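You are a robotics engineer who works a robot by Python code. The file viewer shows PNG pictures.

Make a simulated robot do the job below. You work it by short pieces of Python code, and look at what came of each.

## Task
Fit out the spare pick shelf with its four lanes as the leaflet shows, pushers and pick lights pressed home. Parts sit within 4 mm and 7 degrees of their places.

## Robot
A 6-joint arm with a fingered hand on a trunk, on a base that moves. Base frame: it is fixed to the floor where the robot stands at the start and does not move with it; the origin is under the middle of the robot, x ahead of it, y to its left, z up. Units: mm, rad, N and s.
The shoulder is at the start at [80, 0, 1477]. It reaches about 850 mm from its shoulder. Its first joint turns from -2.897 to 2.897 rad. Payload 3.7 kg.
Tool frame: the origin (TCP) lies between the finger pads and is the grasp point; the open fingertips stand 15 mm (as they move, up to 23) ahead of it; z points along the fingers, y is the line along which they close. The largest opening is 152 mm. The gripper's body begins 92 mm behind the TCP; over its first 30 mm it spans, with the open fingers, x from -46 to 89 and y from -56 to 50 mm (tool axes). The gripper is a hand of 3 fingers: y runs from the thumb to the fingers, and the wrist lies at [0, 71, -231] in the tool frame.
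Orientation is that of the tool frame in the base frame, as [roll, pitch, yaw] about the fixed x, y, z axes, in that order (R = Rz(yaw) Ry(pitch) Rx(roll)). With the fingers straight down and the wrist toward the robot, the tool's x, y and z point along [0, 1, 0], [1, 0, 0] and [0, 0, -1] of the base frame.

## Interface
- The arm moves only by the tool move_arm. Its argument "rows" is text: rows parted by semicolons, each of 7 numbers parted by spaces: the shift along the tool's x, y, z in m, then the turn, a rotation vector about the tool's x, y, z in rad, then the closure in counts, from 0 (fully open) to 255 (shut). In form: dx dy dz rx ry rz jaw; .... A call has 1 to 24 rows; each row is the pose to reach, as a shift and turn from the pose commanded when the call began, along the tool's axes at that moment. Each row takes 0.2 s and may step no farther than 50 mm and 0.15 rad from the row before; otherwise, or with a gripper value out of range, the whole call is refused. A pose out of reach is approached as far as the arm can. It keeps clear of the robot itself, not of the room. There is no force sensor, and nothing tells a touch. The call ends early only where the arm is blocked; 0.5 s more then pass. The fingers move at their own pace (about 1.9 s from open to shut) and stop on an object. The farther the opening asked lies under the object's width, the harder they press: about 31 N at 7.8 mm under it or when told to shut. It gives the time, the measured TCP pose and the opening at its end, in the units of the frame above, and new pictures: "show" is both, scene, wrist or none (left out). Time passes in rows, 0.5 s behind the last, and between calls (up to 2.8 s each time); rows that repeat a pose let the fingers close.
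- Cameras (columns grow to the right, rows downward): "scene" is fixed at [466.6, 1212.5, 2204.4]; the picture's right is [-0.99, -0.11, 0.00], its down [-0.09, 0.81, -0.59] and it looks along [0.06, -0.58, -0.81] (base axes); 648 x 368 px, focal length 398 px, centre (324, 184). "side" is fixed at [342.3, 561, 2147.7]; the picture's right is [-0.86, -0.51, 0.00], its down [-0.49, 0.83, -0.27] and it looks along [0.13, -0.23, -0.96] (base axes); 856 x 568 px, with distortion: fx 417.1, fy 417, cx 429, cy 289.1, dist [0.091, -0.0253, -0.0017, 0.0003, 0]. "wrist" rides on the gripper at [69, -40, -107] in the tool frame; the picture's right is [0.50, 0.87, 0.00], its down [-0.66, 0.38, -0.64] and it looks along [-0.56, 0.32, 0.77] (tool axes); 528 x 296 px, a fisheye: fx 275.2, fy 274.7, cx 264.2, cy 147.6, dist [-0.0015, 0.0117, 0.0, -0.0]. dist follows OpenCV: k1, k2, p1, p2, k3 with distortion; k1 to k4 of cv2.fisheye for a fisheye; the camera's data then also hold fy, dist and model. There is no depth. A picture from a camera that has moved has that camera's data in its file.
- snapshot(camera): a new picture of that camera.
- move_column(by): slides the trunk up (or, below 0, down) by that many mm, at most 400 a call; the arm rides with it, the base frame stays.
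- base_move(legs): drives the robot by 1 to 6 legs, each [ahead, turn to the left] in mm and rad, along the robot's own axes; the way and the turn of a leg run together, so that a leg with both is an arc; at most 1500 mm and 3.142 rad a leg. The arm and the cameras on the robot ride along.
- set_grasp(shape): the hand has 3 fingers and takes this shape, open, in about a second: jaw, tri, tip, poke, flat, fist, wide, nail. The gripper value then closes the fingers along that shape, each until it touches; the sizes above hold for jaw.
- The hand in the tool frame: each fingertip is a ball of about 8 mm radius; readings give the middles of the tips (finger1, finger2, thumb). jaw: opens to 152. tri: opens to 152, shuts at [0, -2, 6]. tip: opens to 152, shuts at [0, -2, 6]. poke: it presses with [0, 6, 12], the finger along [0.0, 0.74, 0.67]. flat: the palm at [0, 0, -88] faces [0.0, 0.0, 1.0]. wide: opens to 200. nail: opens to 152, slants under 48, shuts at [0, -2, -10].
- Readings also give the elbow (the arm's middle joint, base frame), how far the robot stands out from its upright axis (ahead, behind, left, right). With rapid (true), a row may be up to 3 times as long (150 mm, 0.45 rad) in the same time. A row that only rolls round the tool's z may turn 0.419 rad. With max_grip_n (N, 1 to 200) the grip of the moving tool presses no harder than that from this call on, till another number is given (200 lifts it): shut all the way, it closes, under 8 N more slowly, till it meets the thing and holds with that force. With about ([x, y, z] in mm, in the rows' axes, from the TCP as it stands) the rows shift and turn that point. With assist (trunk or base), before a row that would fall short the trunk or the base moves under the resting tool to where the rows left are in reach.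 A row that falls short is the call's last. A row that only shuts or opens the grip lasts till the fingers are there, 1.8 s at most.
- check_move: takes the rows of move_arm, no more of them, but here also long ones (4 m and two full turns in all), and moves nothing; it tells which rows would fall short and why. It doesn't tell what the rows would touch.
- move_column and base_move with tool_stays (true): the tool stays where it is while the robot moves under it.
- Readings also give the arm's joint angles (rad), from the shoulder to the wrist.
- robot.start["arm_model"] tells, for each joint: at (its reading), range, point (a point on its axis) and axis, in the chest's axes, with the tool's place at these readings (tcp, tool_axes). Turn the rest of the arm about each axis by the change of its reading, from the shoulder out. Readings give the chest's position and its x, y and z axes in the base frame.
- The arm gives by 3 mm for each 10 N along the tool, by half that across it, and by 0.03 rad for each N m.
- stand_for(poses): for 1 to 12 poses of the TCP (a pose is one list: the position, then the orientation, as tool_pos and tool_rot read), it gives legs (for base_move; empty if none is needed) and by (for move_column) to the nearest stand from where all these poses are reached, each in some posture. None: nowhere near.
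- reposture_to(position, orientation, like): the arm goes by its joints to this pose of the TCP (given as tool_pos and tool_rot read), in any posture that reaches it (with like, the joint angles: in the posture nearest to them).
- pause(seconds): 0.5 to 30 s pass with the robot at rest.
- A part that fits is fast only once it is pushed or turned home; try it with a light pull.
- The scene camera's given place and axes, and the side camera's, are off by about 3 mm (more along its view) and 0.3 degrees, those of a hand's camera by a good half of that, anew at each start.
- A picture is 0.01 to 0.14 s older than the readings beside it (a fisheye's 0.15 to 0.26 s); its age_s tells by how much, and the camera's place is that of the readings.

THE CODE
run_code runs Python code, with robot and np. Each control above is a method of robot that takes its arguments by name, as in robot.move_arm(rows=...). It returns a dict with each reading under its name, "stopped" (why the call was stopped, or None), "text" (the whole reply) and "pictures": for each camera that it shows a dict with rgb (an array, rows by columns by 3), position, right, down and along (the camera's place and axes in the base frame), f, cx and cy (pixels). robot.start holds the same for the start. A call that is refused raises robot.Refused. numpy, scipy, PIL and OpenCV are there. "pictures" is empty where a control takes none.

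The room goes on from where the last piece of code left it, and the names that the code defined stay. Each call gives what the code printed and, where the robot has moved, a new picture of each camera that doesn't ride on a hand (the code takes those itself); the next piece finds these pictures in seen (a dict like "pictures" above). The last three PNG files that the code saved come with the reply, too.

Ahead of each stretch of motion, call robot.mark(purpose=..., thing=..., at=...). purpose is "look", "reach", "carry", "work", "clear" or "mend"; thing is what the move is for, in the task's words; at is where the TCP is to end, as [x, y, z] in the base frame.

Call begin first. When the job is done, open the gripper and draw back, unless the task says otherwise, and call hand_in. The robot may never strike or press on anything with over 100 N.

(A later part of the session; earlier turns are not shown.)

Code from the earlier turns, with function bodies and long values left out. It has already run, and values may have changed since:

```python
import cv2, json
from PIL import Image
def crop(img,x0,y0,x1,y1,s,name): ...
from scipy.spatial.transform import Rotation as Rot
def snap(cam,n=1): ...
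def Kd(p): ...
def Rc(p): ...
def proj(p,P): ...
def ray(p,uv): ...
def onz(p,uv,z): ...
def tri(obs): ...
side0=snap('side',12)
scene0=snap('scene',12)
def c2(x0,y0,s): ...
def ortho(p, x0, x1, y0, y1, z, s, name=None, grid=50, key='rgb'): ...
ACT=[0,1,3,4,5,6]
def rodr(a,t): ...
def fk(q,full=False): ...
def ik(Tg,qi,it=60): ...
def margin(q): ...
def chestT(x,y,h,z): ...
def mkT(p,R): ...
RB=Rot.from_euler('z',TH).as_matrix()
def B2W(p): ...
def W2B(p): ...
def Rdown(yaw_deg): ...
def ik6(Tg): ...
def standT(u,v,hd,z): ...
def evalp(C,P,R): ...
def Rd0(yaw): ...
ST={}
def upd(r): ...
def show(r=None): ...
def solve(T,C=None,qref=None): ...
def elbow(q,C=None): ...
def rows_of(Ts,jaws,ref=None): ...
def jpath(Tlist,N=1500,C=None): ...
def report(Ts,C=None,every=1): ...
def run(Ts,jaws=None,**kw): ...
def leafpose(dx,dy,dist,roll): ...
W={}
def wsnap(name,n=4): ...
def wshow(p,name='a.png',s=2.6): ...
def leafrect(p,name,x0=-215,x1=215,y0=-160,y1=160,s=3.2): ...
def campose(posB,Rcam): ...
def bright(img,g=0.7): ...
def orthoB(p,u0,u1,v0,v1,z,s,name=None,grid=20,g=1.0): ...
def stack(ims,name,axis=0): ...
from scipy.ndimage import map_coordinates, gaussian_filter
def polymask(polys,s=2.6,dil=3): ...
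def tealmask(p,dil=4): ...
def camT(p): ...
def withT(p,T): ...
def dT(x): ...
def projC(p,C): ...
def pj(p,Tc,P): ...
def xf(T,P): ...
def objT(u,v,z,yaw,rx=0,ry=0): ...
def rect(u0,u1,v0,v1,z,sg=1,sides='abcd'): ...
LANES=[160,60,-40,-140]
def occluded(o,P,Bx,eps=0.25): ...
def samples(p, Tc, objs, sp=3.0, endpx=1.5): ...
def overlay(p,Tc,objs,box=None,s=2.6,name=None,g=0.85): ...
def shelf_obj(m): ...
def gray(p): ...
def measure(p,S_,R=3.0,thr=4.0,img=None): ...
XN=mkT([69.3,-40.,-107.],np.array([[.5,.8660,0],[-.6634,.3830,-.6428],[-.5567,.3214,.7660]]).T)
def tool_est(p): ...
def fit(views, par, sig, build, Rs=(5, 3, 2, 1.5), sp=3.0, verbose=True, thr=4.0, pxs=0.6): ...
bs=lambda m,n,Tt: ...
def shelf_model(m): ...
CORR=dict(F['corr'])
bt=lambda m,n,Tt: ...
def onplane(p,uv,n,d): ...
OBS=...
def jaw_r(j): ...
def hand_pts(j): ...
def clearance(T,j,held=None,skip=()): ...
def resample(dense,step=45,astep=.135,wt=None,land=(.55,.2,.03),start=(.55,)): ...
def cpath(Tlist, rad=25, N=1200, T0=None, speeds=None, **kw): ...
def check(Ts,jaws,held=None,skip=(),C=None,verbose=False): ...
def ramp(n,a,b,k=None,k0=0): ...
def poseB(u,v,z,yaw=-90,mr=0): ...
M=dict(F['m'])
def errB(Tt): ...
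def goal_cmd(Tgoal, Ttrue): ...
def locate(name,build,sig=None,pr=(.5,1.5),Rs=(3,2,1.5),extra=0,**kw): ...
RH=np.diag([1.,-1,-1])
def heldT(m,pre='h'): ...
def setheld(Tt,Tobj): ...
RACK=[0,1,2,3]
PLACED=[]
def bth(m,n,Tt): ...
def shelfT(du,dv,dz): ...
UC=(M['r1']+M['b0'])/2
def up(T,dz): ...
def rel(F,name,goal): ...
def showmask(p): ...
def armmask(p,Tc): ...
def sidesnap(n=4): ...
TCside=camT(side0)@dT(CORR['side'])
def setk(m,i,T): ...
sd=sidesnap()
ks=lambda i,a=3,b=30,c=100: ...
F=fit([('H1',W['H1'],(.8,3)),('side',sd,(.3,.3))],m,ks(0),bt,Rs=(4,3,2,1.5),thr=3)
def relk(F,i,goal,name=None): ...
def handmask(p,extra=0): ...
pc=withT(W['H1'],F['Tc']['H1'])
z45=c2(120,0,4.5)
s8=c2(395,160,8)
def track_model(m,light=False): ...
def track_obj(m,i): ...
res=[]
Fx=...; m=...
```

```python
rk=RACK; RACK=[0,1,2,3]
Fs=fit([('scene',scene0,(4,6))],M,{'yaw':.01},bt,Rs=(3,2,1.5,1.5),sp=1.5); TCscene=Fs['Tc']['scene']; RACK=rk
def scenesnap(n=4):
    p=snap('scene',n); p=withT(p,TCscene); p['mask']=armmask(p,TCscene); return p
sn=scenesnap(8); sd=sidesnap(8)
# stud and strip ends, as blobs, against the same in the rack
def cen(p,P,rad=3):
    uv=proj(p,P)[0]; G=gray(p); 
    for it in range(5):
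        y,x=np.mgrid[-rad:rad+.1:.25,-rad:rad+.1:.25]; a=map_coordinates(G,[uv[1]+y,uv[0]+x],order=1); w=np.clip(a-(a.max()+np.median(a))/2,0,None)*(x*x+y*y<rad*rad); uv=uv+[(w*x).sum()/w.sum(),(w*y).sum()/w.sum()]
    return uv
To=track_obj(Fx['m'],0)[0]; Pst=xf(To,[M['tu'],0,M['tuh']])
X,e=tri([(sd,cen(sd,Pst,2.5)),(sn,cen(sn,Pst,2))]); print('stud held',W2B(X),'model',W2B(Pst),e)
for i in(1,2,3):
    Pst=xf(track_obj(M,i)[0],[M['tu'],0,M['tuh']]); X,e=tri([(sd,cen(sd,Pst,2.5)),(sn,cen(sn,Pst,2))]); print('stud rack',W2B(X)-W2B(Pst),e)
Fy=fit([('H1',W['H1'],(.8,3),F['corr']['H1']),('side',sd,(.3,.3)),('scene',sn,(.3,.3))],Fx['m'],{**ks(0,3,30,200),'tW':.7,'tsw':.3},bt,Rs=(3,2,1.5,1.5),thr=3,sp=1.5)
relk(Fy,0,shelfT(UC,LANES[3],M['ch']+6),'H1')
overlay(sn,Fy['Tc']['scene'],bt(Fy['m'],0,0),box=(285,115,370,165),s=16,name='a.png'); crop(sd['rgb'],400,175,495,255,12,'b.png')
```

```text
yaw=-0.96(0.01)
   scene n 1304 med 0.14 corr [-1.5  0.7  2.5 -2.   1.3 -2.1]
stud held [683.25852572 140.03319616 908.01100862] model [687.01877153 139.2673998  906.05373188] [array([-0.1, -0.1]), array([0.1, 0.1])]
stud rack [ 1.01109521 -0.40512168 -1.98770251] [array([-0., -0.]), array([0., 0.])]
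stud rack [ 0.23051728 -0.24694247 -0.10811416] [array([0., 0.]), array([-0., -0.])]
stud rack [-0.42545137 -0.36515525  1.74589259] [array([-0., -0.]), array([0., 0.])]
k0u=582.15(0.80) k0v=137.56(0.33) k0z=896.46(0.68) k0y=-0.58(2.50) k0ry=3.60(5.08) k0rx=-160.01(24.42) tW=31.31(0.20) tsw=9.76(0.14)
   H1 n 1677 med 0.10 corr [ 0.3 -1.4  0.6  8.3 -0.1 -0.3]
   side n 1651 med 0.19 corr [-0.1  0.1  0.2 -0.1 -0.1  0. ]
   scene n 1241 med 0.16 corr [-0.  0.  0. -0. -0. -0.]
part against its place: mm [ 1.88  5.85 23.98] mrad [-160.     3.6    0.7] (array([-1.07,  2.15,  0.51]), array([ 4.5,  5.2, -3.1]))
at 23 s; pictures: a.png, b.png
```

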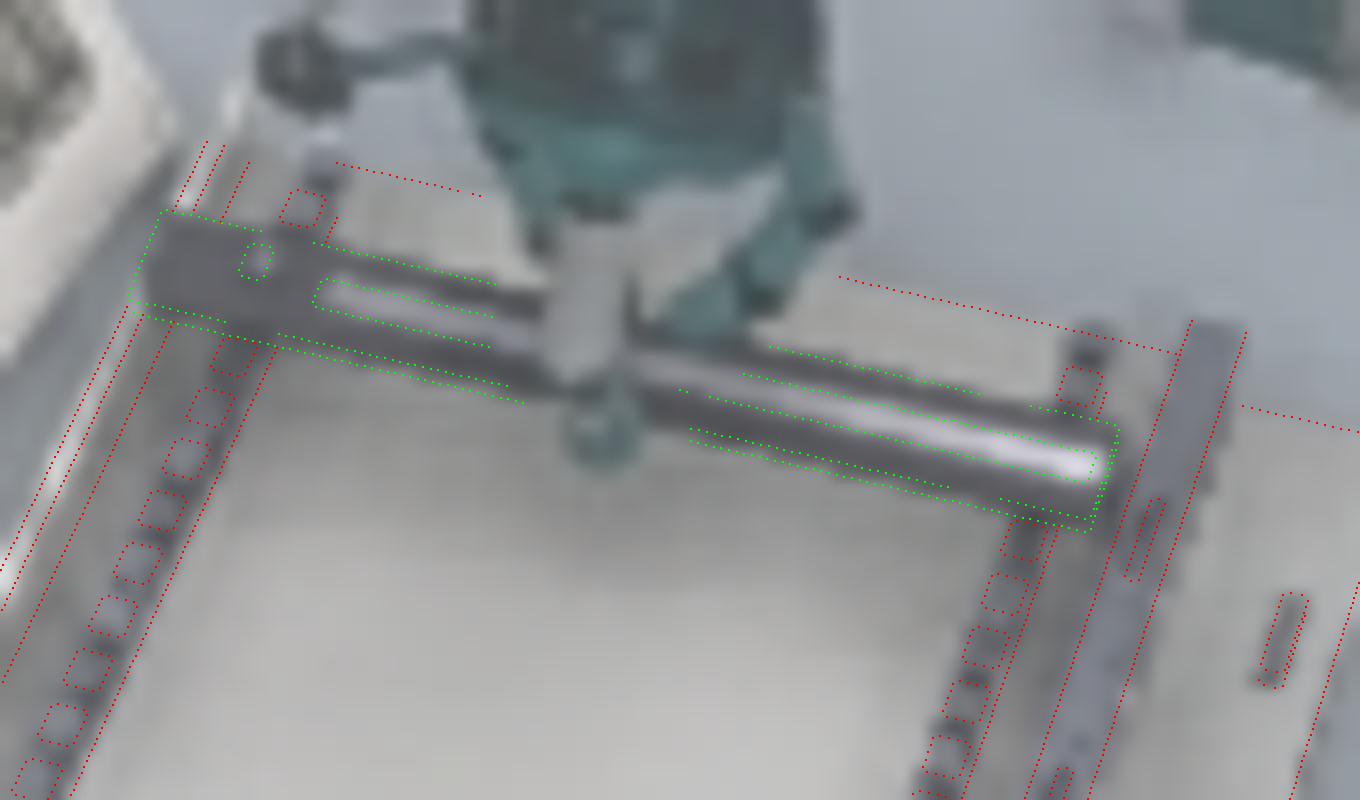

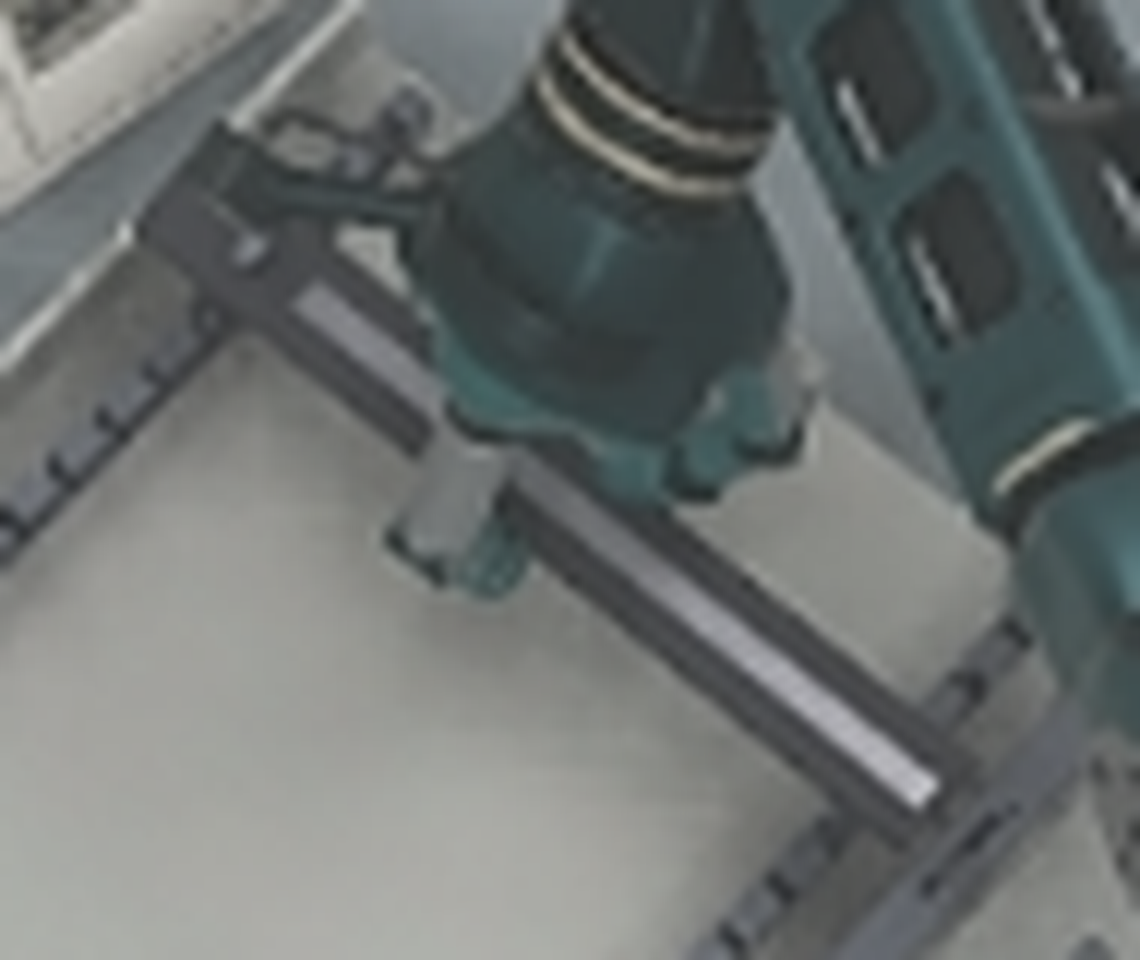

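```python
pc=withT(W['H1'],Fy['Tc']['H1']); z6=c2(130,170,6)
crop(bright(W['H1']['rgb'],.6),140,215,200,260,20,'a.png')
Pst=xf(track_obj(Fy['m'],0)[0],[M['tu'],0,M['tuh']]); us,un=cen(sd,Pst,2.5),cen(sn,Pst,2)
m=dict(Fy['m']); m.update(tW=31,tsw=9.94)
for u,rx in((579.2,-160),(579.2,-260),(579.2,-350)):
    m.update(k0u=u,k0rx=rx); s_=ks(0,3,30,200); s_['k0u']=.05; s_['k0rx']=1
    Fz=fit([('H1',W['H1'],(.8,3),F['corr']['H1']),('side',sd,(.3,.3)),('scene',sn,(.3,.3))],m,s_,bt,Rs=(3,2,1.5,1.5),thr=3,sp=1.5)
    T_=track_obj(Fz['m'],0)[0]; Ps=xf(T_,[M['tu'],0,M['tuh']]); c_=proj(withT(pc,Fz['Tc']['H1']),xf(T_,[[-138.5,15.5,0],[-138.5,-15.5,0]]))
    print('stud res',(proj(sd,Ps)-us).round(2),(proj(sn,Ps)-un).round(2),'corners',((c_-[140,215]+.5)*20).round(), 'held',(np.linalg.inv(Fz['Tt']['H1'])@T_)[:3,3].round(1))
```

```text
k0u=579.20(0.05) k0v=137.71(0.29) k0z=896.89(0.50) k0y=3.50(2.27) k0ry=-8.37(3.76) k0rx=-160.02(1.00)
   H1 n 1713 med 0.15 corr [ 0.2 -1.5  0.7  8.3 -0.  -0.1]
   side n 1655 med 0.19 corr [-0.1  0.1  0.2 -0.1 -0.1 -0. ]
   scene n 1249 med 0.16 corr [-0.  0.  0. -0. -0.  0.]
stud res [[-0.13 -0.13]] [[0.04 0.16]] corners [[213. 427.]
 [885. 765.]] held [  0.2 -12.7  -1.8]
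k0u=579.20(0.05) k0v=137.75(0.30) k0z=896.59(0.52) k0y=2.81(2.31) k0ry=-5.33(3.92) k0rx=-259.96(1.00)
   H1 n 1707 med 0.17 corr [ 0.3 -1.5  0.6  8.3 -0.2 -0.2]
   side n 1655 med 0.19 corr [-0.1  0.1  0.2 -0.1 -0.1 -0. ]
   scene n 1248 med 0.16 corr [-0.  0.  0. -0. -0.  0.]
stud res [[-0.3   0.16]] [[-0.02  0.42]] corners [[225. 400.]
 [867. 796.]] held [  0.2 -12.8  -1.4]
k0u=579.20(0.05) k0v=137.29(0.33) k0z=895.43(0.64) k0y=-0.84(2.58) k0ry=4.95(4.81) k0rx=-349.97(1.00)
   H1 n 1685 med 0.21 corr [ 0.4 -1.4  0.5  8.1 -0.2 -0.5]
   side n 1676 med 0.19 corr [-0.1  0.1  0.2 -0.1 -0.1 -0. ]
   scene n 1248 med 0.17 corr [-0.   0.   0.  -0.1 -0.   0. ]
stud res [[-0.29  0.49]] [[-0.02  0.79]] corners [[238. 381.]
 [848. 824.]] held [  0.  -12.3  -0.2]
at 23 s; pictures: a.png
```

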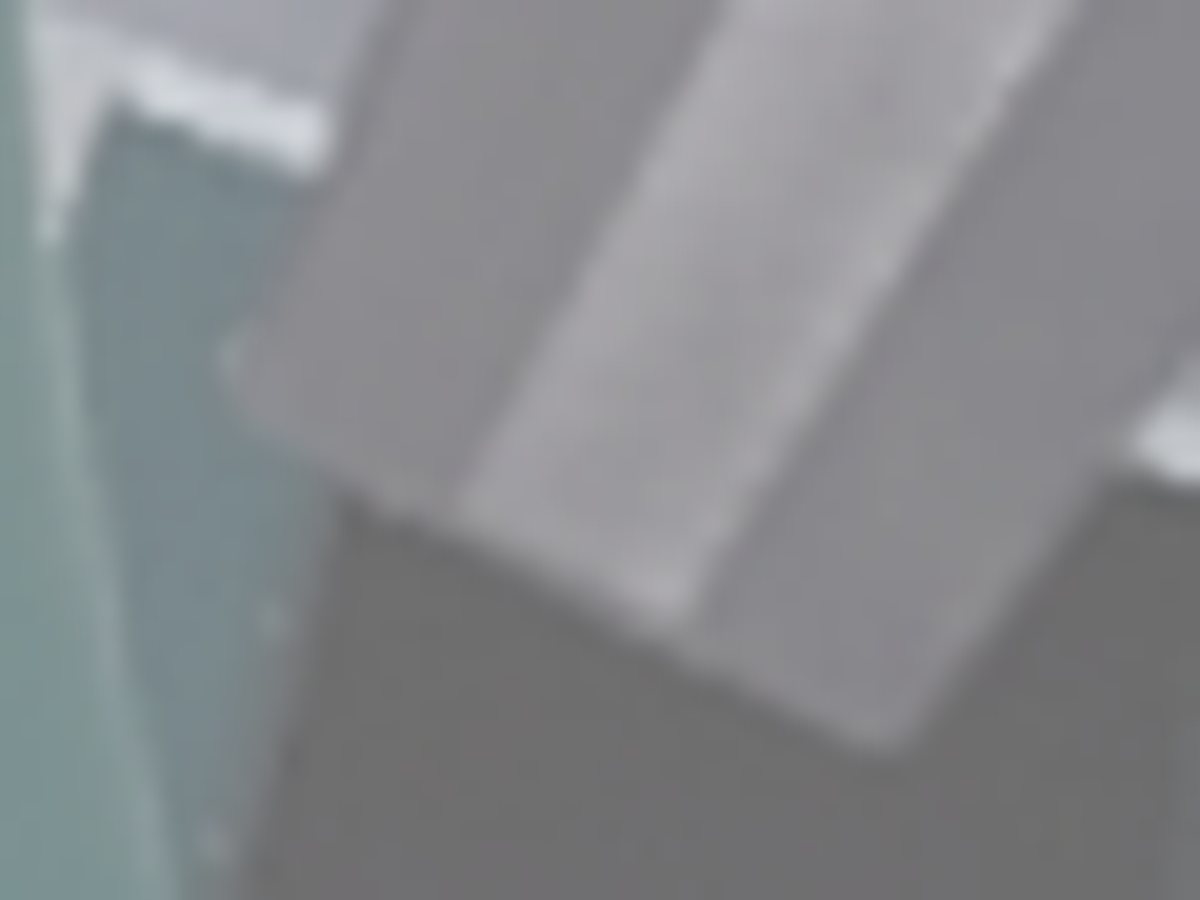

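```python
Tt=Fz['Tt']['H1']; m=dict(M); m.update(k0u=579.5,k0v=137.72,k0z=896.7,k0y=2.5,k0ry=-6,k0rx=-185); setheld(Tt,track_obj(m,0)[0]); print({k:round(M[k],1) for k in('hx','hy','hz','hrx','hry','hrz')})
goal=shelfT(UC,LANES[3],M['ch']+6)
for fr in(1,.8,.6):
  for dz in(20,10,0):
    Tg=goal_cmd(up(goal,dz)@dT([0,0,0,-185*(1-fr),0,0])@np.linalg.inv(heldT(M)),Tt); q=solve(Tg); print(fr,dz,W2B(Tg[:3,3]).round(1),q[ACT].round(2),round(margin(q),3))
```

```text
{'hx': np.float64(0.3), 'hy': np.float64(-12.8), 'hz': np.float64(-1.5), 'hrx': np.float64(-186.9), 'hry': np.float64(11.8), 'hrz': np.float64(-2.3)}
1 20 [580.8 117.3 888.1] [ 1.46  0.2   1.33  0.78 -1.97  1.16] 0.041
1 10 [580.8 117.3 878.1] [ 1.46  0.21  1.28  0.77 -1.94  1.13] 0.07
1 0 [580.8 117.3 868.1] [ 1.46  0.21  1.23  0.76 -1.91  1.1 ] 0.101
0.8 20 [580.8 117.2 888.6] [ 1.44  0.18  1.37  0.76 -1.96  1.18] 0.052
0.8 10 [580.8 117.2 878.6] [ 1.44  0.19  1.32  0.75 -1.93  1.15] 0.081
0.8 0 [580.8 117.2 868.6] [ 1.44  0.2   1.27  0.74 -1.9   1.12] 0.112
0.6 20 [580.8 117.  889. ] [ 1.42  0.17  1.4   0.73 -1.94  1.19] 0.064
0.6 10 [580.8 117.  879. ] [ 1.42  0.17  1.36  0.72 -1.91  1.17] 0.093
0.6 0 [580.8 117.  869. ] [ 1.42  0.18  1.31  0.71 -1.88  1.14] 0.124
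at 23 s; pictures: none, as the robot has not moved
```

```python
Tg=goal_cmd(up(goal,19)@np.linalg.inv(heldT(M)),Tt)
P=cpath([Tg],astep=.1); run(P,255); show(); wsnap('H1b',6); W['H1b']['mask']=handmask(W['H1b'])
sd=sidesnap(6); sn=scenesnap(6)
m=dict(M); setk(m,0,tool_est(W['H1b'])@heldT(M)); s_=ks(0,2,15,15); s_['k0u']=.7
F=fit([('H1b',W['H1b'],(.8,3)),('side',sd,(.3,.3)),('scene',sn,(.3,.3))],m,s_,bt,Rs=(4,3,2,1.5),thr=3,sp=2)
relk(F,0,goal,'H1b'); print((np.linalg.inv(F['Tt']['H1b'])@track_obj(F['m'],0)[0])[:3,3].round(1))
overlay(W['H1b'],F['Tc']['H1b'],bt(F['m'],0,0),name='a.png',g=.7); overlay(sn,F['Tc']['scene'],bt(F['m'],0,0),box=(285,115,370,165),s=14,name='b.png')
def studs(i,To):
    Pst=xf(To,[M['tu'],0,M['tuh']]); X,e=tri([(sd,cen(sd,Pst,2.5)),(sn,cen(sn,Pst,2))]); print('stud seen - model',W2B(X-Pst).round(1),e)
studs(0,track_obj(F['m'],0)[0])
```

```text
t 24.5 at [578.8 117.6 887.1] meas-cmd [-2.   0.3 -0. ] [-2.  1. -0.] open 37.7 chest 1476.5
t 24.5 stopped None tcpB [578.8 117.6 887.1] rot [-2.961, 0.007, -0.191] open 37.7 q [1.463, 0.195, 0.0, 1.326, 0.78, -1.965, 1.155]
  tips [[10.4, 5.9, -1.7], [-10.6, 6.4, -0.2], [-0.4, -32.2, 7.3]] base [229.  134.6] 51.6 chest z 1476.5
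k0u=579.26(0.53) k0v=130.15(0.19) k0z=889.38(0.45) k0y=1.77(1.41) k0ry=-4.32(3.99) k0rx=-7.44(13.17)
   H1b n 1388 med 0.21 corr [ 0.8 -0.2  1.2 -1.3 -0.9 -2.8]
   side n 1290 med 0.17 corr [-0. -0.  0.  0. -0.  0.]
   scene n 935 med 0.16 corr [-0.  -0.  -0.1  0.1  0.   0. ]
part against its place: mm [-1.01 -1.57 16.9 ] mrad [-7.4 -4.3  2.7] (array([-1.35,  0.58, -0.83]), array([-2.3,  2.1,  2.1]))
[ -0.2 -12.6  -0.8]
stud seen - model [-8.6 16.5 41.2] [array([-1.1, -1.2]), array([1.1, 0.5])]
at 24 s; pictures: scene, side, a.png, b.png
```

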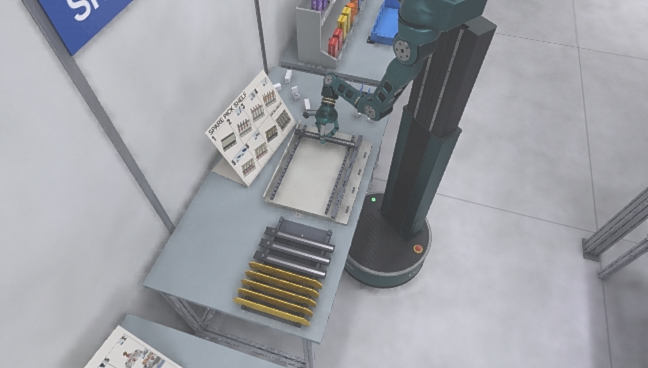

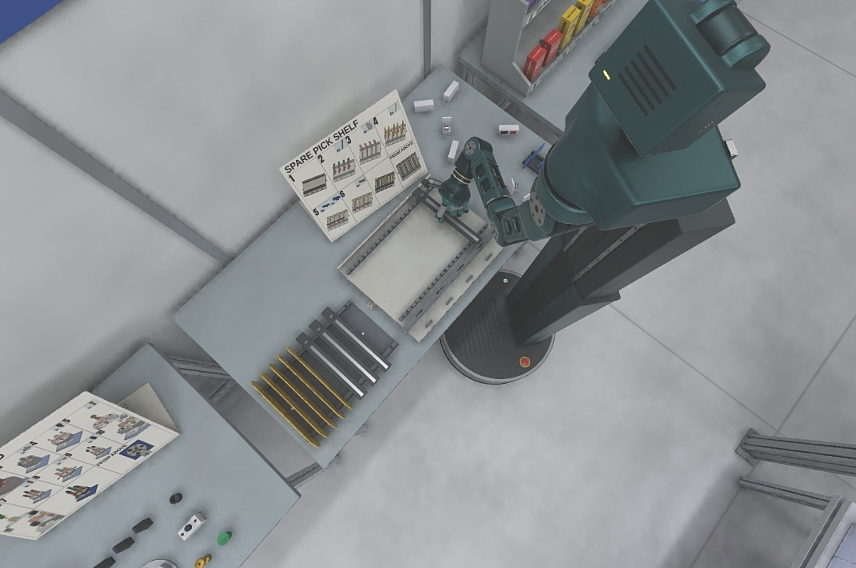

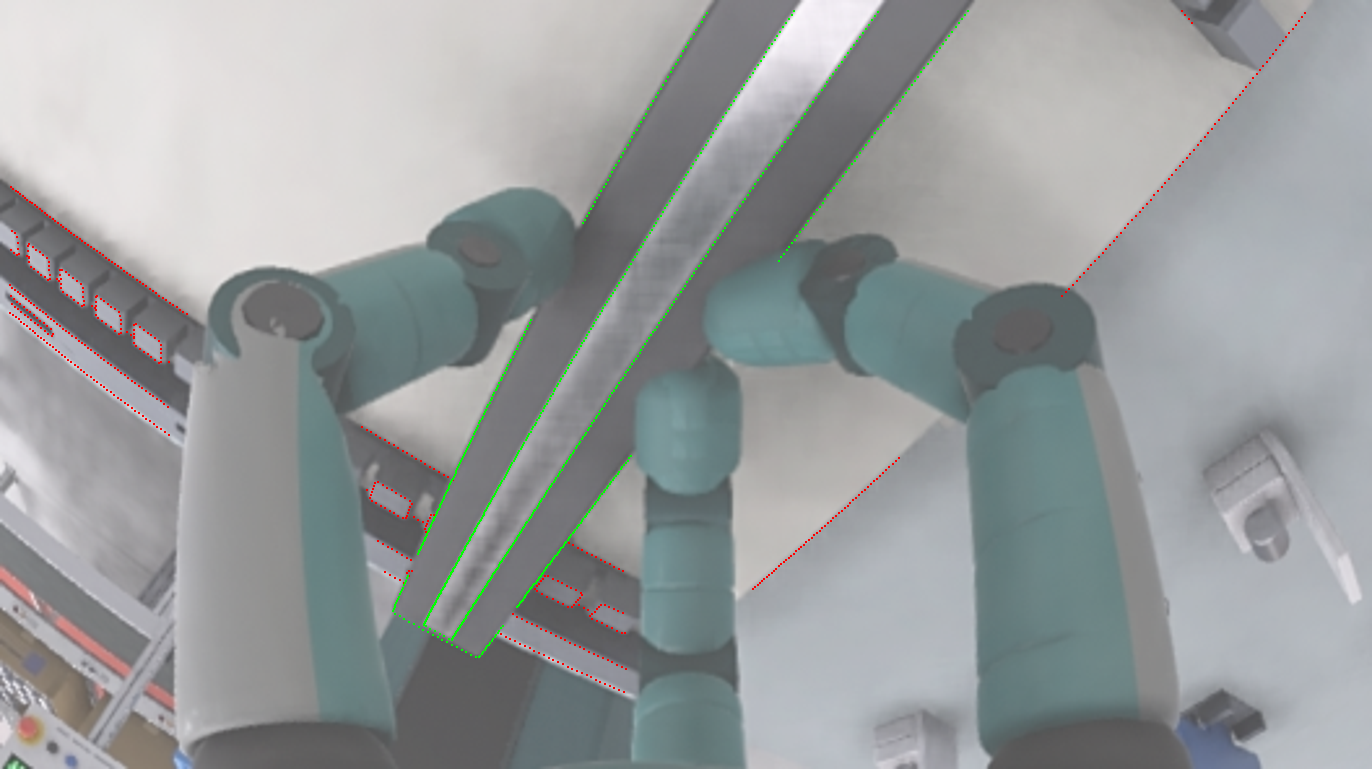

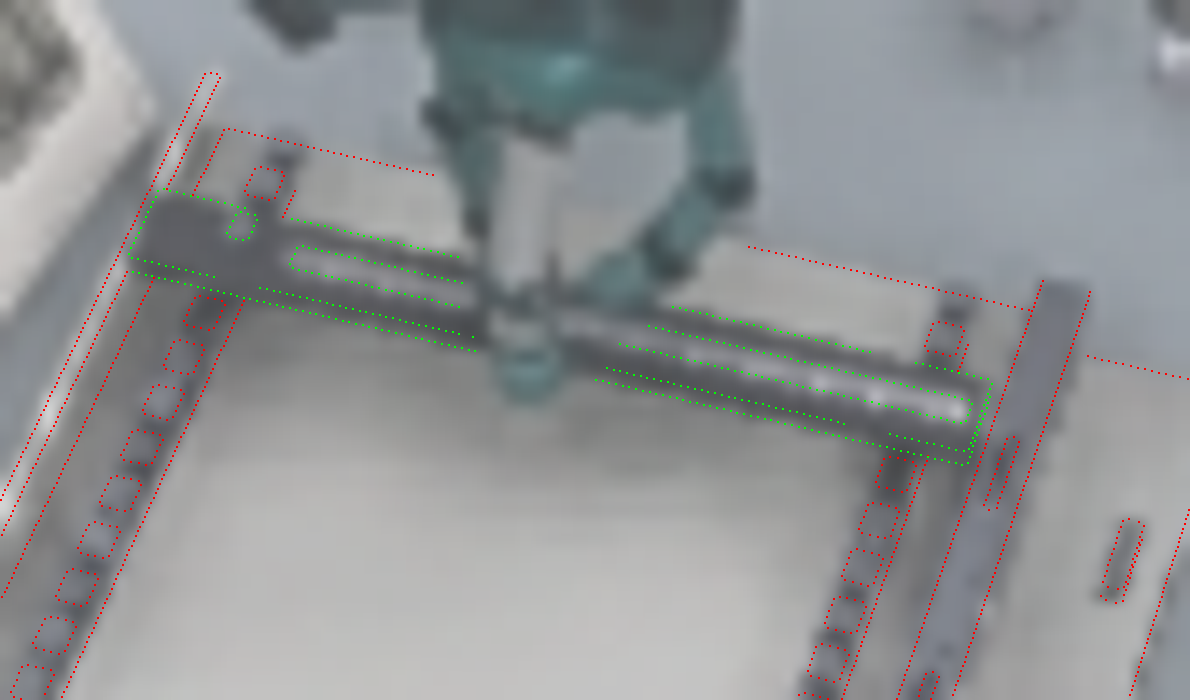

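```python
Tt=F['Tt']['H1b']; setheld(Tt,track_obj(F['m'],0)[0])
Tfin=goal_cmd(goal@np.linalg.inv(heldT(M)),Tt)
P=[up(Tfin,dz) for dz in(15,12,9,7,6.5)]
run(P,255); wsnap('H1c',6); W['H1c']['mask']=handmask(W['H1c'])
def see_track(name,i,goal,ps=(2,15,15),fixed=True,Rs=(4,3,2,1.5)):
    global sd,sn
    m=dict(M); setk(m,i,tool_est(W[name])@heldT(M)); s_=ks(i,*ps); s_['k%du'%i]=.7; V=[(name,W[name],(.8,3))]
    if fixed: sd=sidesnap(4); sn=scenesnap(4); V+=[('side',sd,(.3,.3)),('scene',sn,(.3,.3))]
    F=fit(V,m,s_,bt,Rs=Rs,thr=3,sp=2); relk(F,i,goal,name); D=np.linalg.inv(F['Tt'][name])@track_obj(F['m'],i)[0]
    print('in hand',D[:3,3].round(1),(Rot.from_matrix(D[:3,:3]@RH.T).as_rotvec()*1000).round()); overlay(W[name],F['Tc'][name],bt(F['m'],0,0),name='a.png',g=.7); return F
F=see_track('H1c',0,goal)
```

```text
t 25.9 at [581.1 118.2 876.7] meas-cmd [-0.7 -0.7  0.1] [-4.  1. -4.] open 37.9 chest 1476.5
k0u=580.80(0.52) k0v=131.86(0.19) k0z=880.11(0.48) k0y=-3.50(1.38) k0ry=-20.96(4.14) k0rx=-8.39(12.88)
   H1c n 1405 med 0.23 corr [-0.7 -0.2 -0.3 -1.  -1.8 -2.9]
   side n 1290 med 0.18 corr [-0.  0.  0. -0. -0.  0.]
   scene n 938 med 0.17 corr [-0.  -0.  -0.1  0.1 -0.  -0. ]
part against its place: mm [0.53 0.15 7.62] mrad [ -8.4 -21.   -2.6] (array([-1.69,  0.76,  0.57]), array([-4.6,  2.5,  0.9]))
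in hand [  0.6 -12.6  -0.6] [-194.   34.   -2.]
at 26 s; pictures: scene, side, a.png
```

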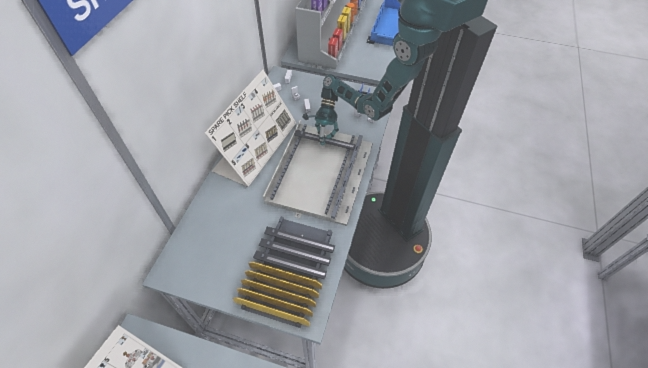

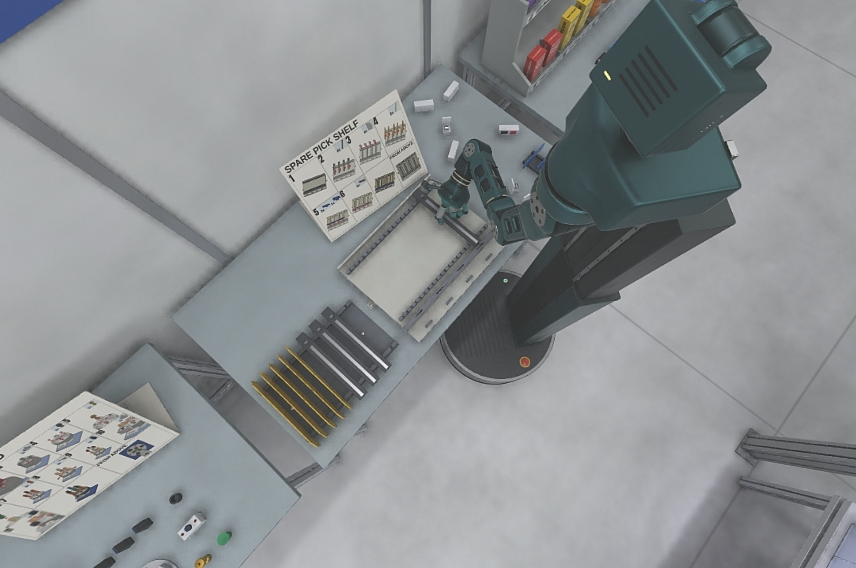

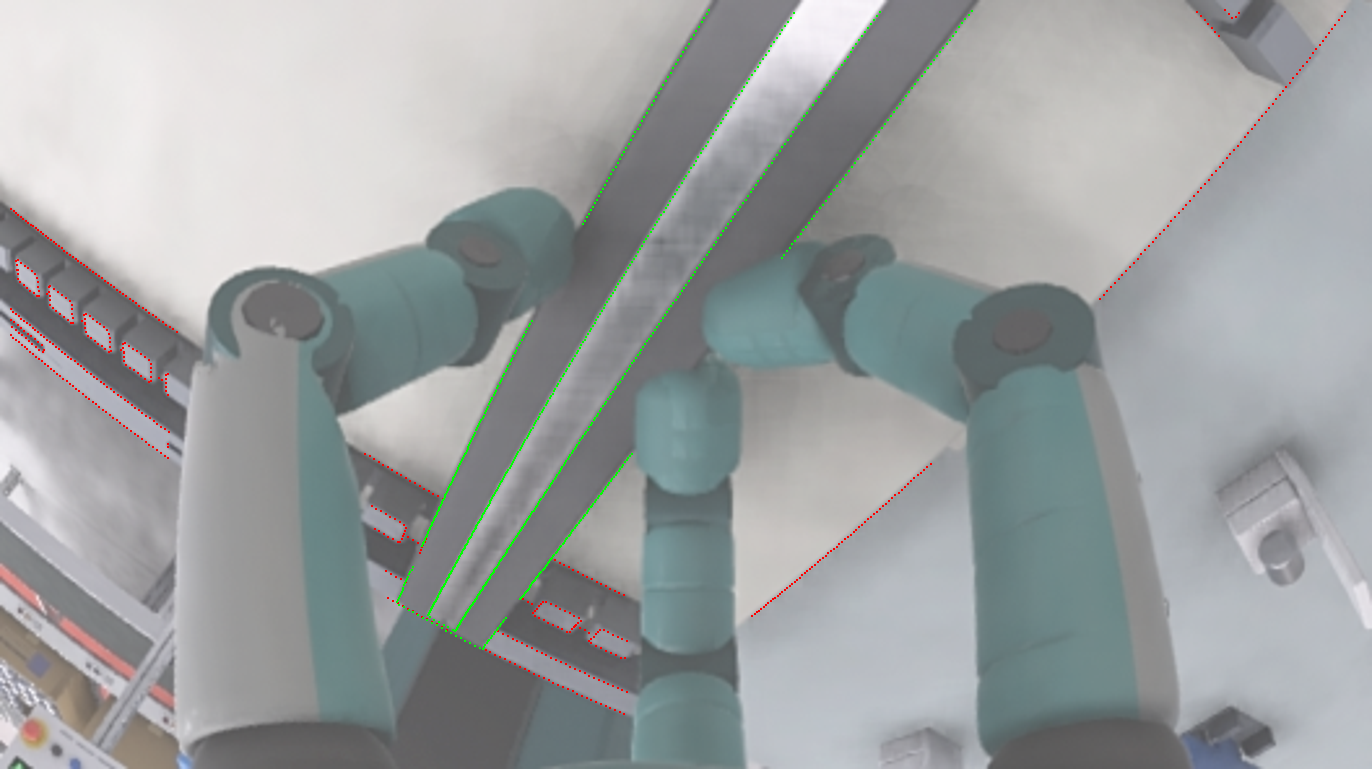

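```python
sd=sidesnap(10); sn=scenesnap(10)
o=bt(F['m'],0,0)
sd2=dict(sd); sd2['mask']=None; sn2=dict(sn); sn2['mask']=None
a=np.array(Image.fromarray(bright(sd['rgb'],.85)[172:212,402:447]).resize((45*16,40*16),Image.BICUBIC))
stack([a,overlay(sd2,TCside,o,box=(402,172,447,212),s=16)],'a.png',1)
a=np.array(Image.fromarray(bright(sn['rgb'],.85)[118:148,286:321]).resize((35*20,30*20),Image.BICUBIC))
stack([a,overlay(sn2,TCscene,o,box=(286,118,321,148),s=20)],'b.png',1)
To=track_obj(F['m'],0)[0]; Pst=xf(To,[M['tu'],0,M['tuh']])
for p,r_ in((sd,2),(sn,1.5)):
    uv=cen(p,Pst,r_); print(uv-proj(p,Pst)[0], W2B(onz(p,uv,Pst[2])[0]-Pst))
```

```text
[ 0.01756426 -0.04657437] [ 0.06831398 -0.16459766  0.        ]
[0.00837806 0.2277061 ] [-0.48592989  1.29830955  0.        ]
at 26 s; pictures: a.png, b.png
```

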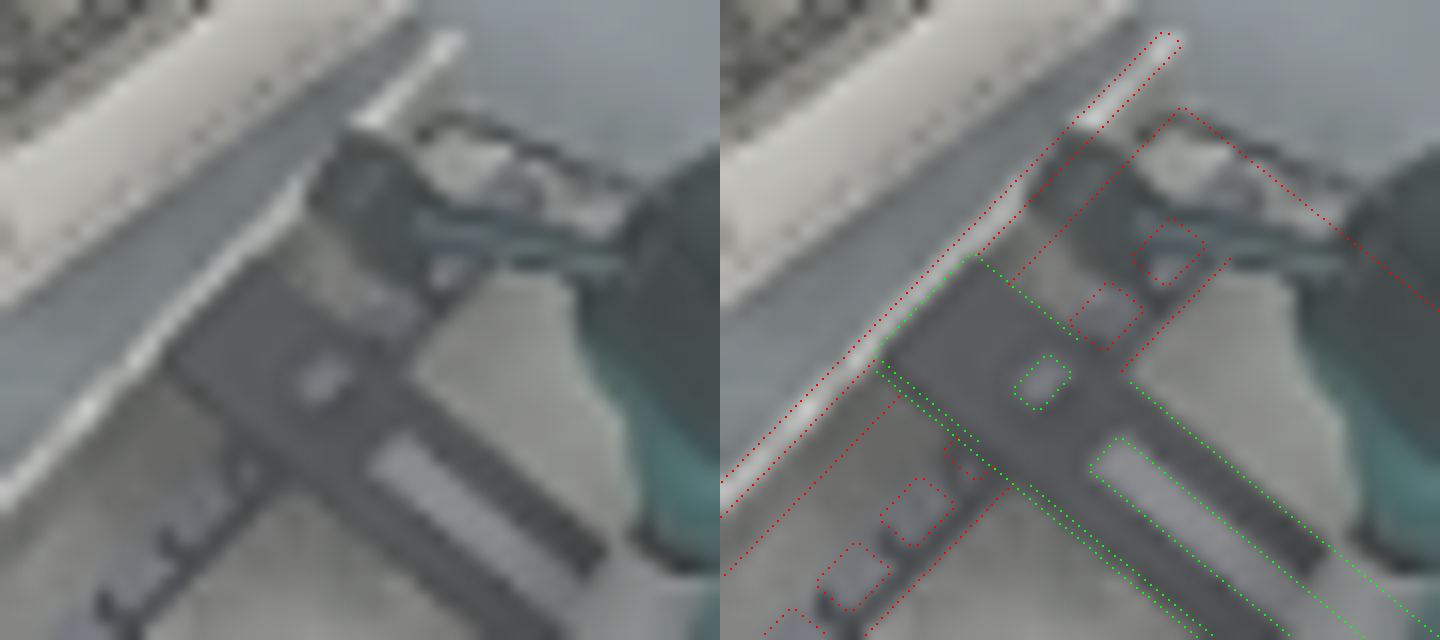

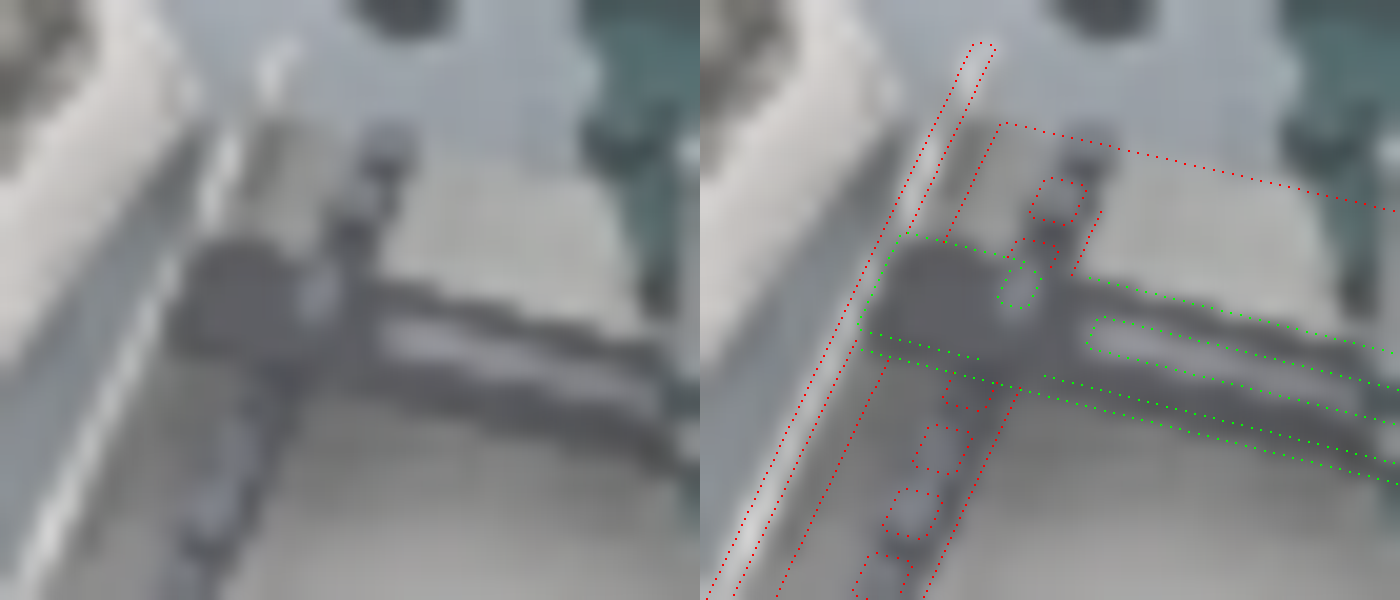

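```python
run([up(Tfin,dz) for dz in(4.5,3,2.5,2.5)],255); wsnap('H1d',6); W['H1d']['mask']=handmask(W['H1d'])
setheld(F['Tt']['H1c'],track_obj(F['m'],0)[0]); F=see_track('H1d',0,goal,ps=(2,25,25)); show()
```

```text
t 26.7 at [580.4 118.8 874.1] meas-cmd [-1.4 -0.1  1.5] [-1.  2.  1.] open 37.9 chest 1476.5
k0u=581.02(0.52) k0v=131.92(0.16) k0z=876.47(0.48) k0y=-0.50(1.26) k0ry=-16.34(4.11) k0rx=-12.92(16.60)
   H1d n 1414 med 0.25 corr [-0.1  0.3  0.9 -1.7  0.5 -3. ]
   side n 1291 med 0.17 corr [-0.  0. -0.  0. -0.  0.]
   scene n 942 med 0.17 corr [-0.  -0.  -0.1  0.1 -0.  -0. ]
part against its place: mm [0.75 0.21 3.98] mrad [-12.9 -16.3   0.4] (array([-1.58,  0.73,  0.74]), array([-4.2,  1.8,  3. ]))
in hand [  0.8 -12.7  -0.8] [-199.   29.   -2.]
t 26.7 stopped None tcpB [580.4 118.8 874.1] rot [-2.953, 0.013, -0.192] open 37.9 q [1.459, 0.211, 0.0, 1.25, 0.77, -1.922, 1.119]
  tips [[10.2, 6.7, -1.0], [-10.6, 6.4, -0.2], [-0.4, -32.2, 7.3]] base [229.  134.6] 51.6 chest z 1476.5
at 27 s; pictures: scene, side, a.png
```

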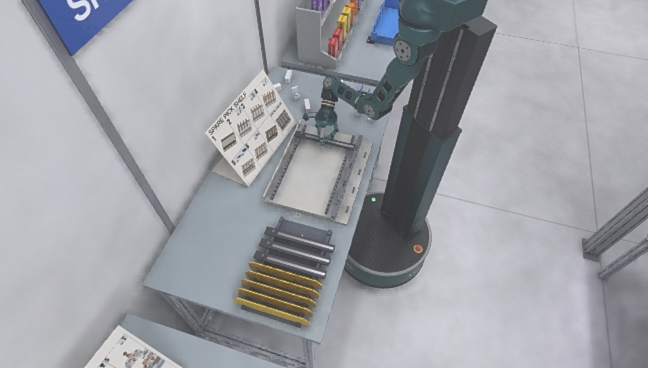

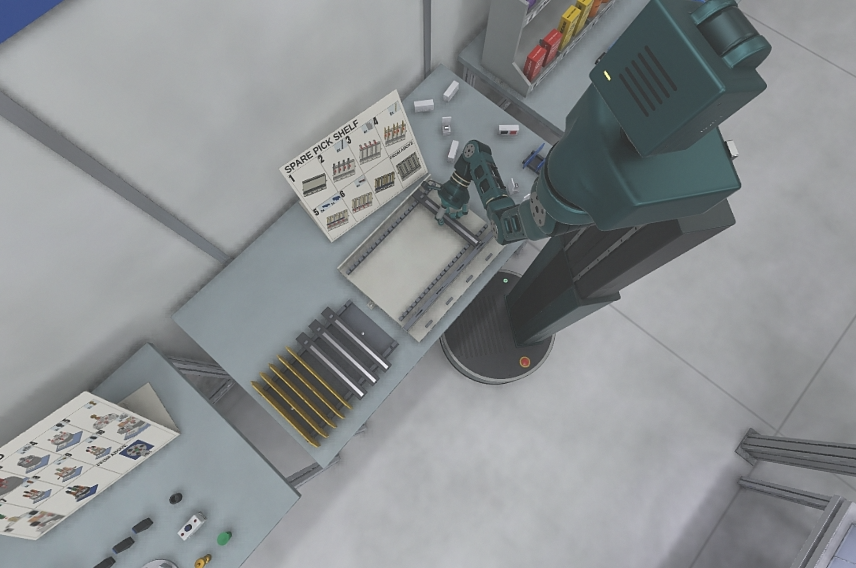

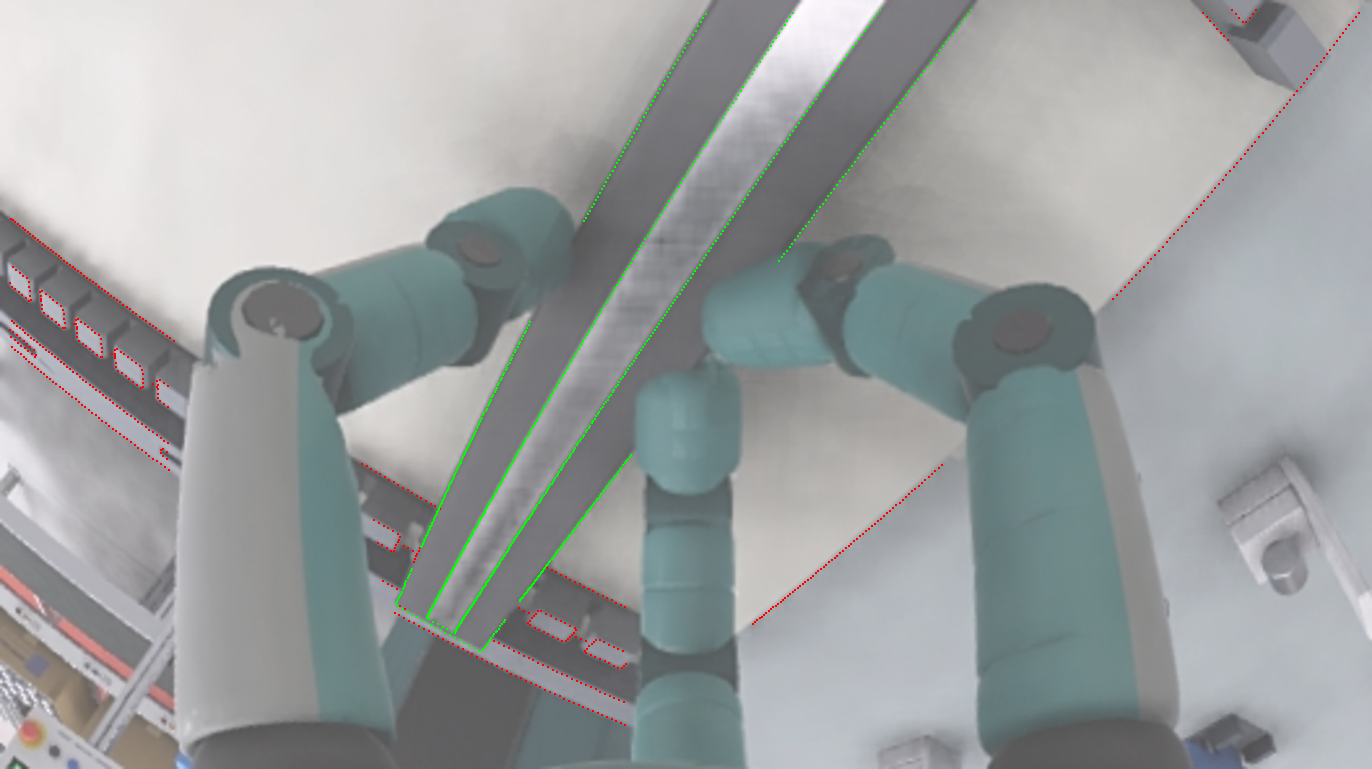

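```python
setheld(F['Tt']['H1d'],track_obj(F['m'],0)[0])
def about(T,P,rvB): # turn pose T about point P by a rotation vector (mrad, bench axes)
    R=Rot.from_rotvec(B2W(rvB)/1000).as_matrix(); return mkT(P+R@(T[:3,3]-P),R@T[:3,:3])
T1=about(up(Tfin,-2.5),goal[:3,3],[0,12,0]); T1[:3,3]+=B2W([-.5,0,0])
run(cpath([T1],step=2.5,land=(.3,.02),start=()),255); wsnap('H1e',6); W['H1e']['mask']=handmask(W['H1e'])
F=see_track('H1e',0,goal,ps=(2,25,25)); show()
```

```text
t 27.6 at [579.8 117.3 870.3] meas-cmd [-1.5 -1.5  2.7] [-1. -3.  0.] open 38.4 chest 1475.7
k0u=581.05(0.53) k0v=131.82(0.16) k0z=874.88(0.45) k0y=0.68(1.21) k0ry=-4.10(3.89) k0rx=-14.61(16.52)
   H1e n 1426 med 0.23 corr [ 0.4 -0.8  0.8 -2.  -1.5 -3.2]
   side n 1277 med 0.17 corr [-0.  0.  0. -0. -0.  0.]
   scene n 947 med 0.17 corr [-0.  -0.  -0.1  0.1 -0.  -0. ]
part against its place: mm [0.78 0.11 2.4 ] mrad [-14.6  -4.1   1.6] (array([-0.69,  0.49,  3.02]), array([-3.6, -1.2,  4.8]))
in hand [  0.4 -13.   -1.9] [-201.   25.   -1.]
t 27.6 stopped None tcpB [579.8 117.3 870.3] rot [-2.953, 0.02, -0.193] open 38.4 q [1.456, 0.222, 0.0, 1.223, 0.764, -1.915, 1.114]
  tips [[10.2, 6.7, -1.0], [-10.3, 5.2, -0.1], [-0.4, -32.2, 7.3]] base [229.  134.6] 51.6 chest z 1475.7
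at 28 s; pictures: scene, side, a.png
```

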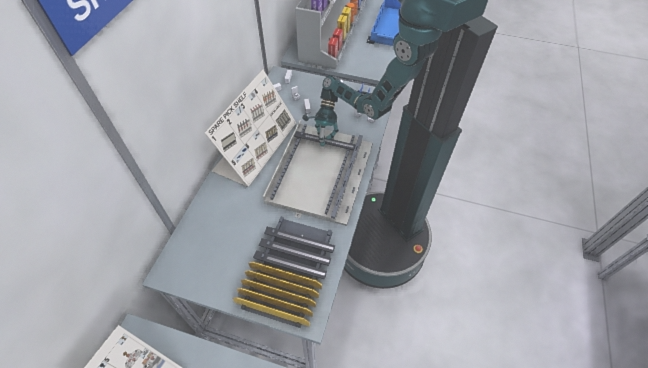

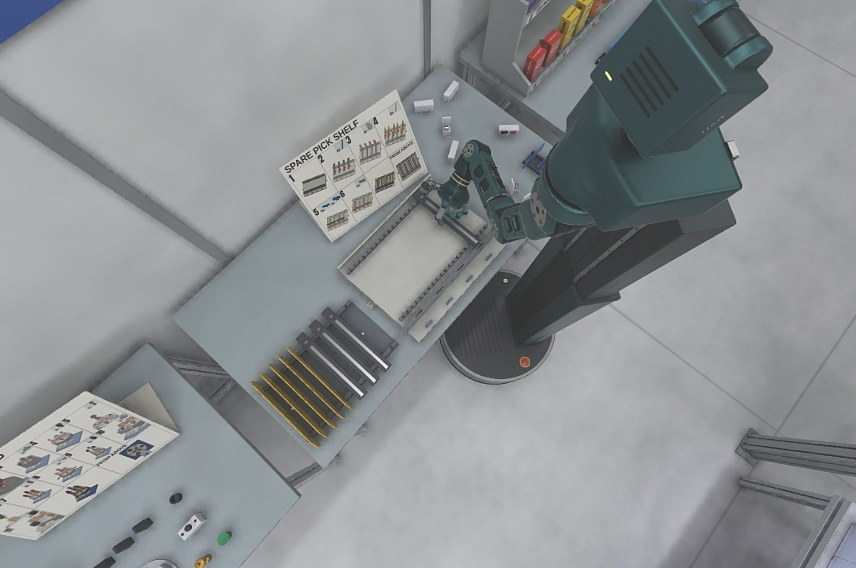

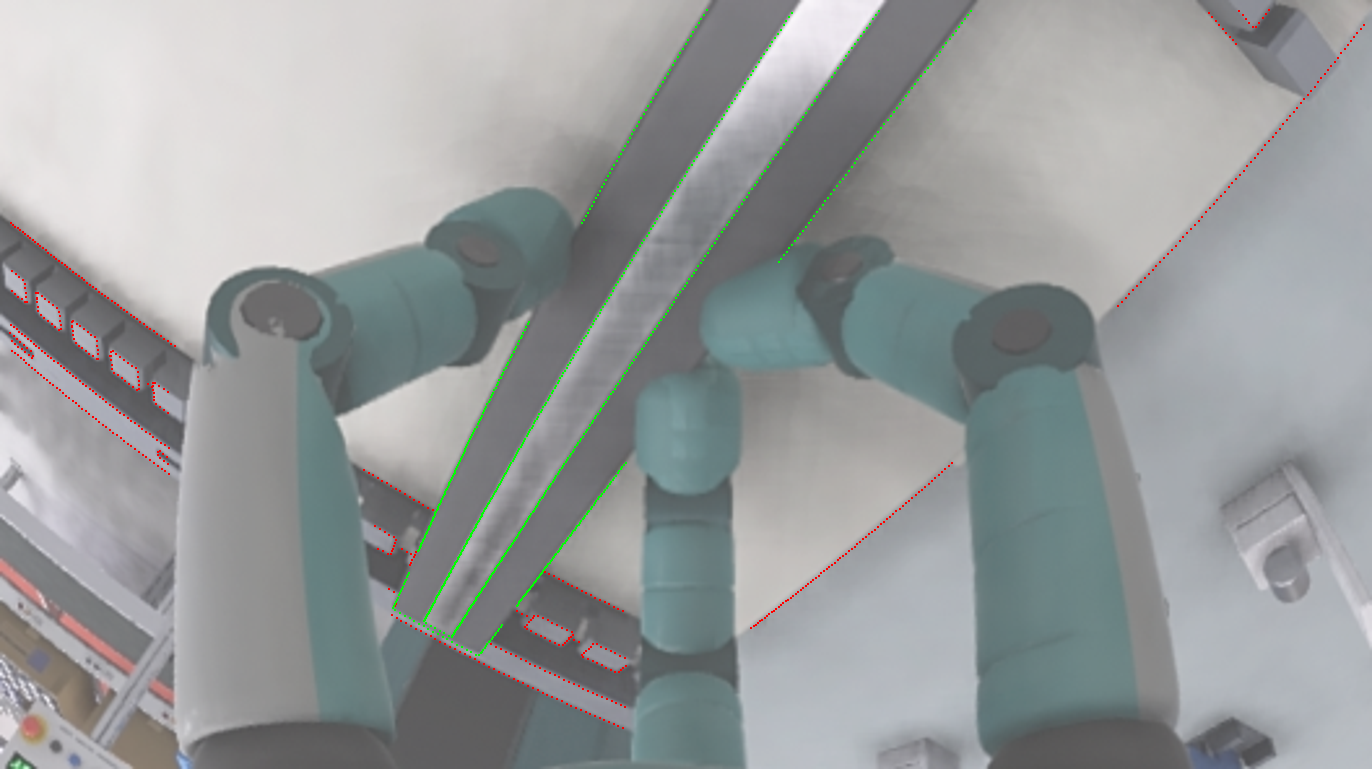

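```python
for k in('u','v','z','y','rx','ry'): M['k0'+k]=F['m']['k0'+k]
M['k0rx']=0; M['tH']=8; PLACED.append(0); SEAT=M['ch']+8.2
def place_obs(i): OBS['trk%d'%i]=[(440,M['k%dv'%i]-16,850),(720,M['k%dv'%i]+16,875.5)]; OBS['stud%d'%i]=[(680,M['k%dv'%i]-6,850),(690,M['k%dv'%i]+6,884)]
place_obs(0)
robot.mark(purpose='clear',thing='track 1',at=up(ST['cmd'],35)[:3,3].round().tolist())
T0_=up(ST['cmd'],2.5); run([T0_,T0_,T0_],160); show()
LAND=(.5,.15,.02,0)
def to_track(i):
    Ta=mkT(up(ST['cmd'],38)[:3,3],ST['cmd'][:3,:3]); Tg=poseB(M['k%du'%i]-.3,M['k%dv'%i]-8.6,868,mr=M['k%dy'%i]+3); Tb=up(Tg,40)
    return cpath([Ta,Tb,Tg],rad=[18,20],speeds=[22,45,30],land=LAND),Tg
P,Tg=to_track(1); J=ramp(len(P),160,167,1,4); mm,cl=check(P[2:],J[2:],skip=('tracks',)); check(P,J)
```

```text
t 28.7 at [581.4 119.1 869.7] meas-cmd [ 0.1  0.2 -0.4] [-4. -4.  2.] open 58.4 chest 1477.5
t 28.7 stopped None tcpB [581.4 119.1 869.7] rot [-2.956, 0.019, -0.191] open 58.4 q [1.456, 0.22, 0.0, 1.229, 0.763, -1.913, 1.117]
  tips [[33.4, 19.1, 5.7], [-32.9, 19.0, 6.5], [-0.1, -36.6, 5.9]] base [229.  134.6] 51.6 chest z 1477.5
rows 16 margin 0.05 dq 0.28 clear 7 trk0@0
rows 18 margin 0.00 dq 0.19 clear -3 tracks@16
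at 29 s; pictures: scene, side
```

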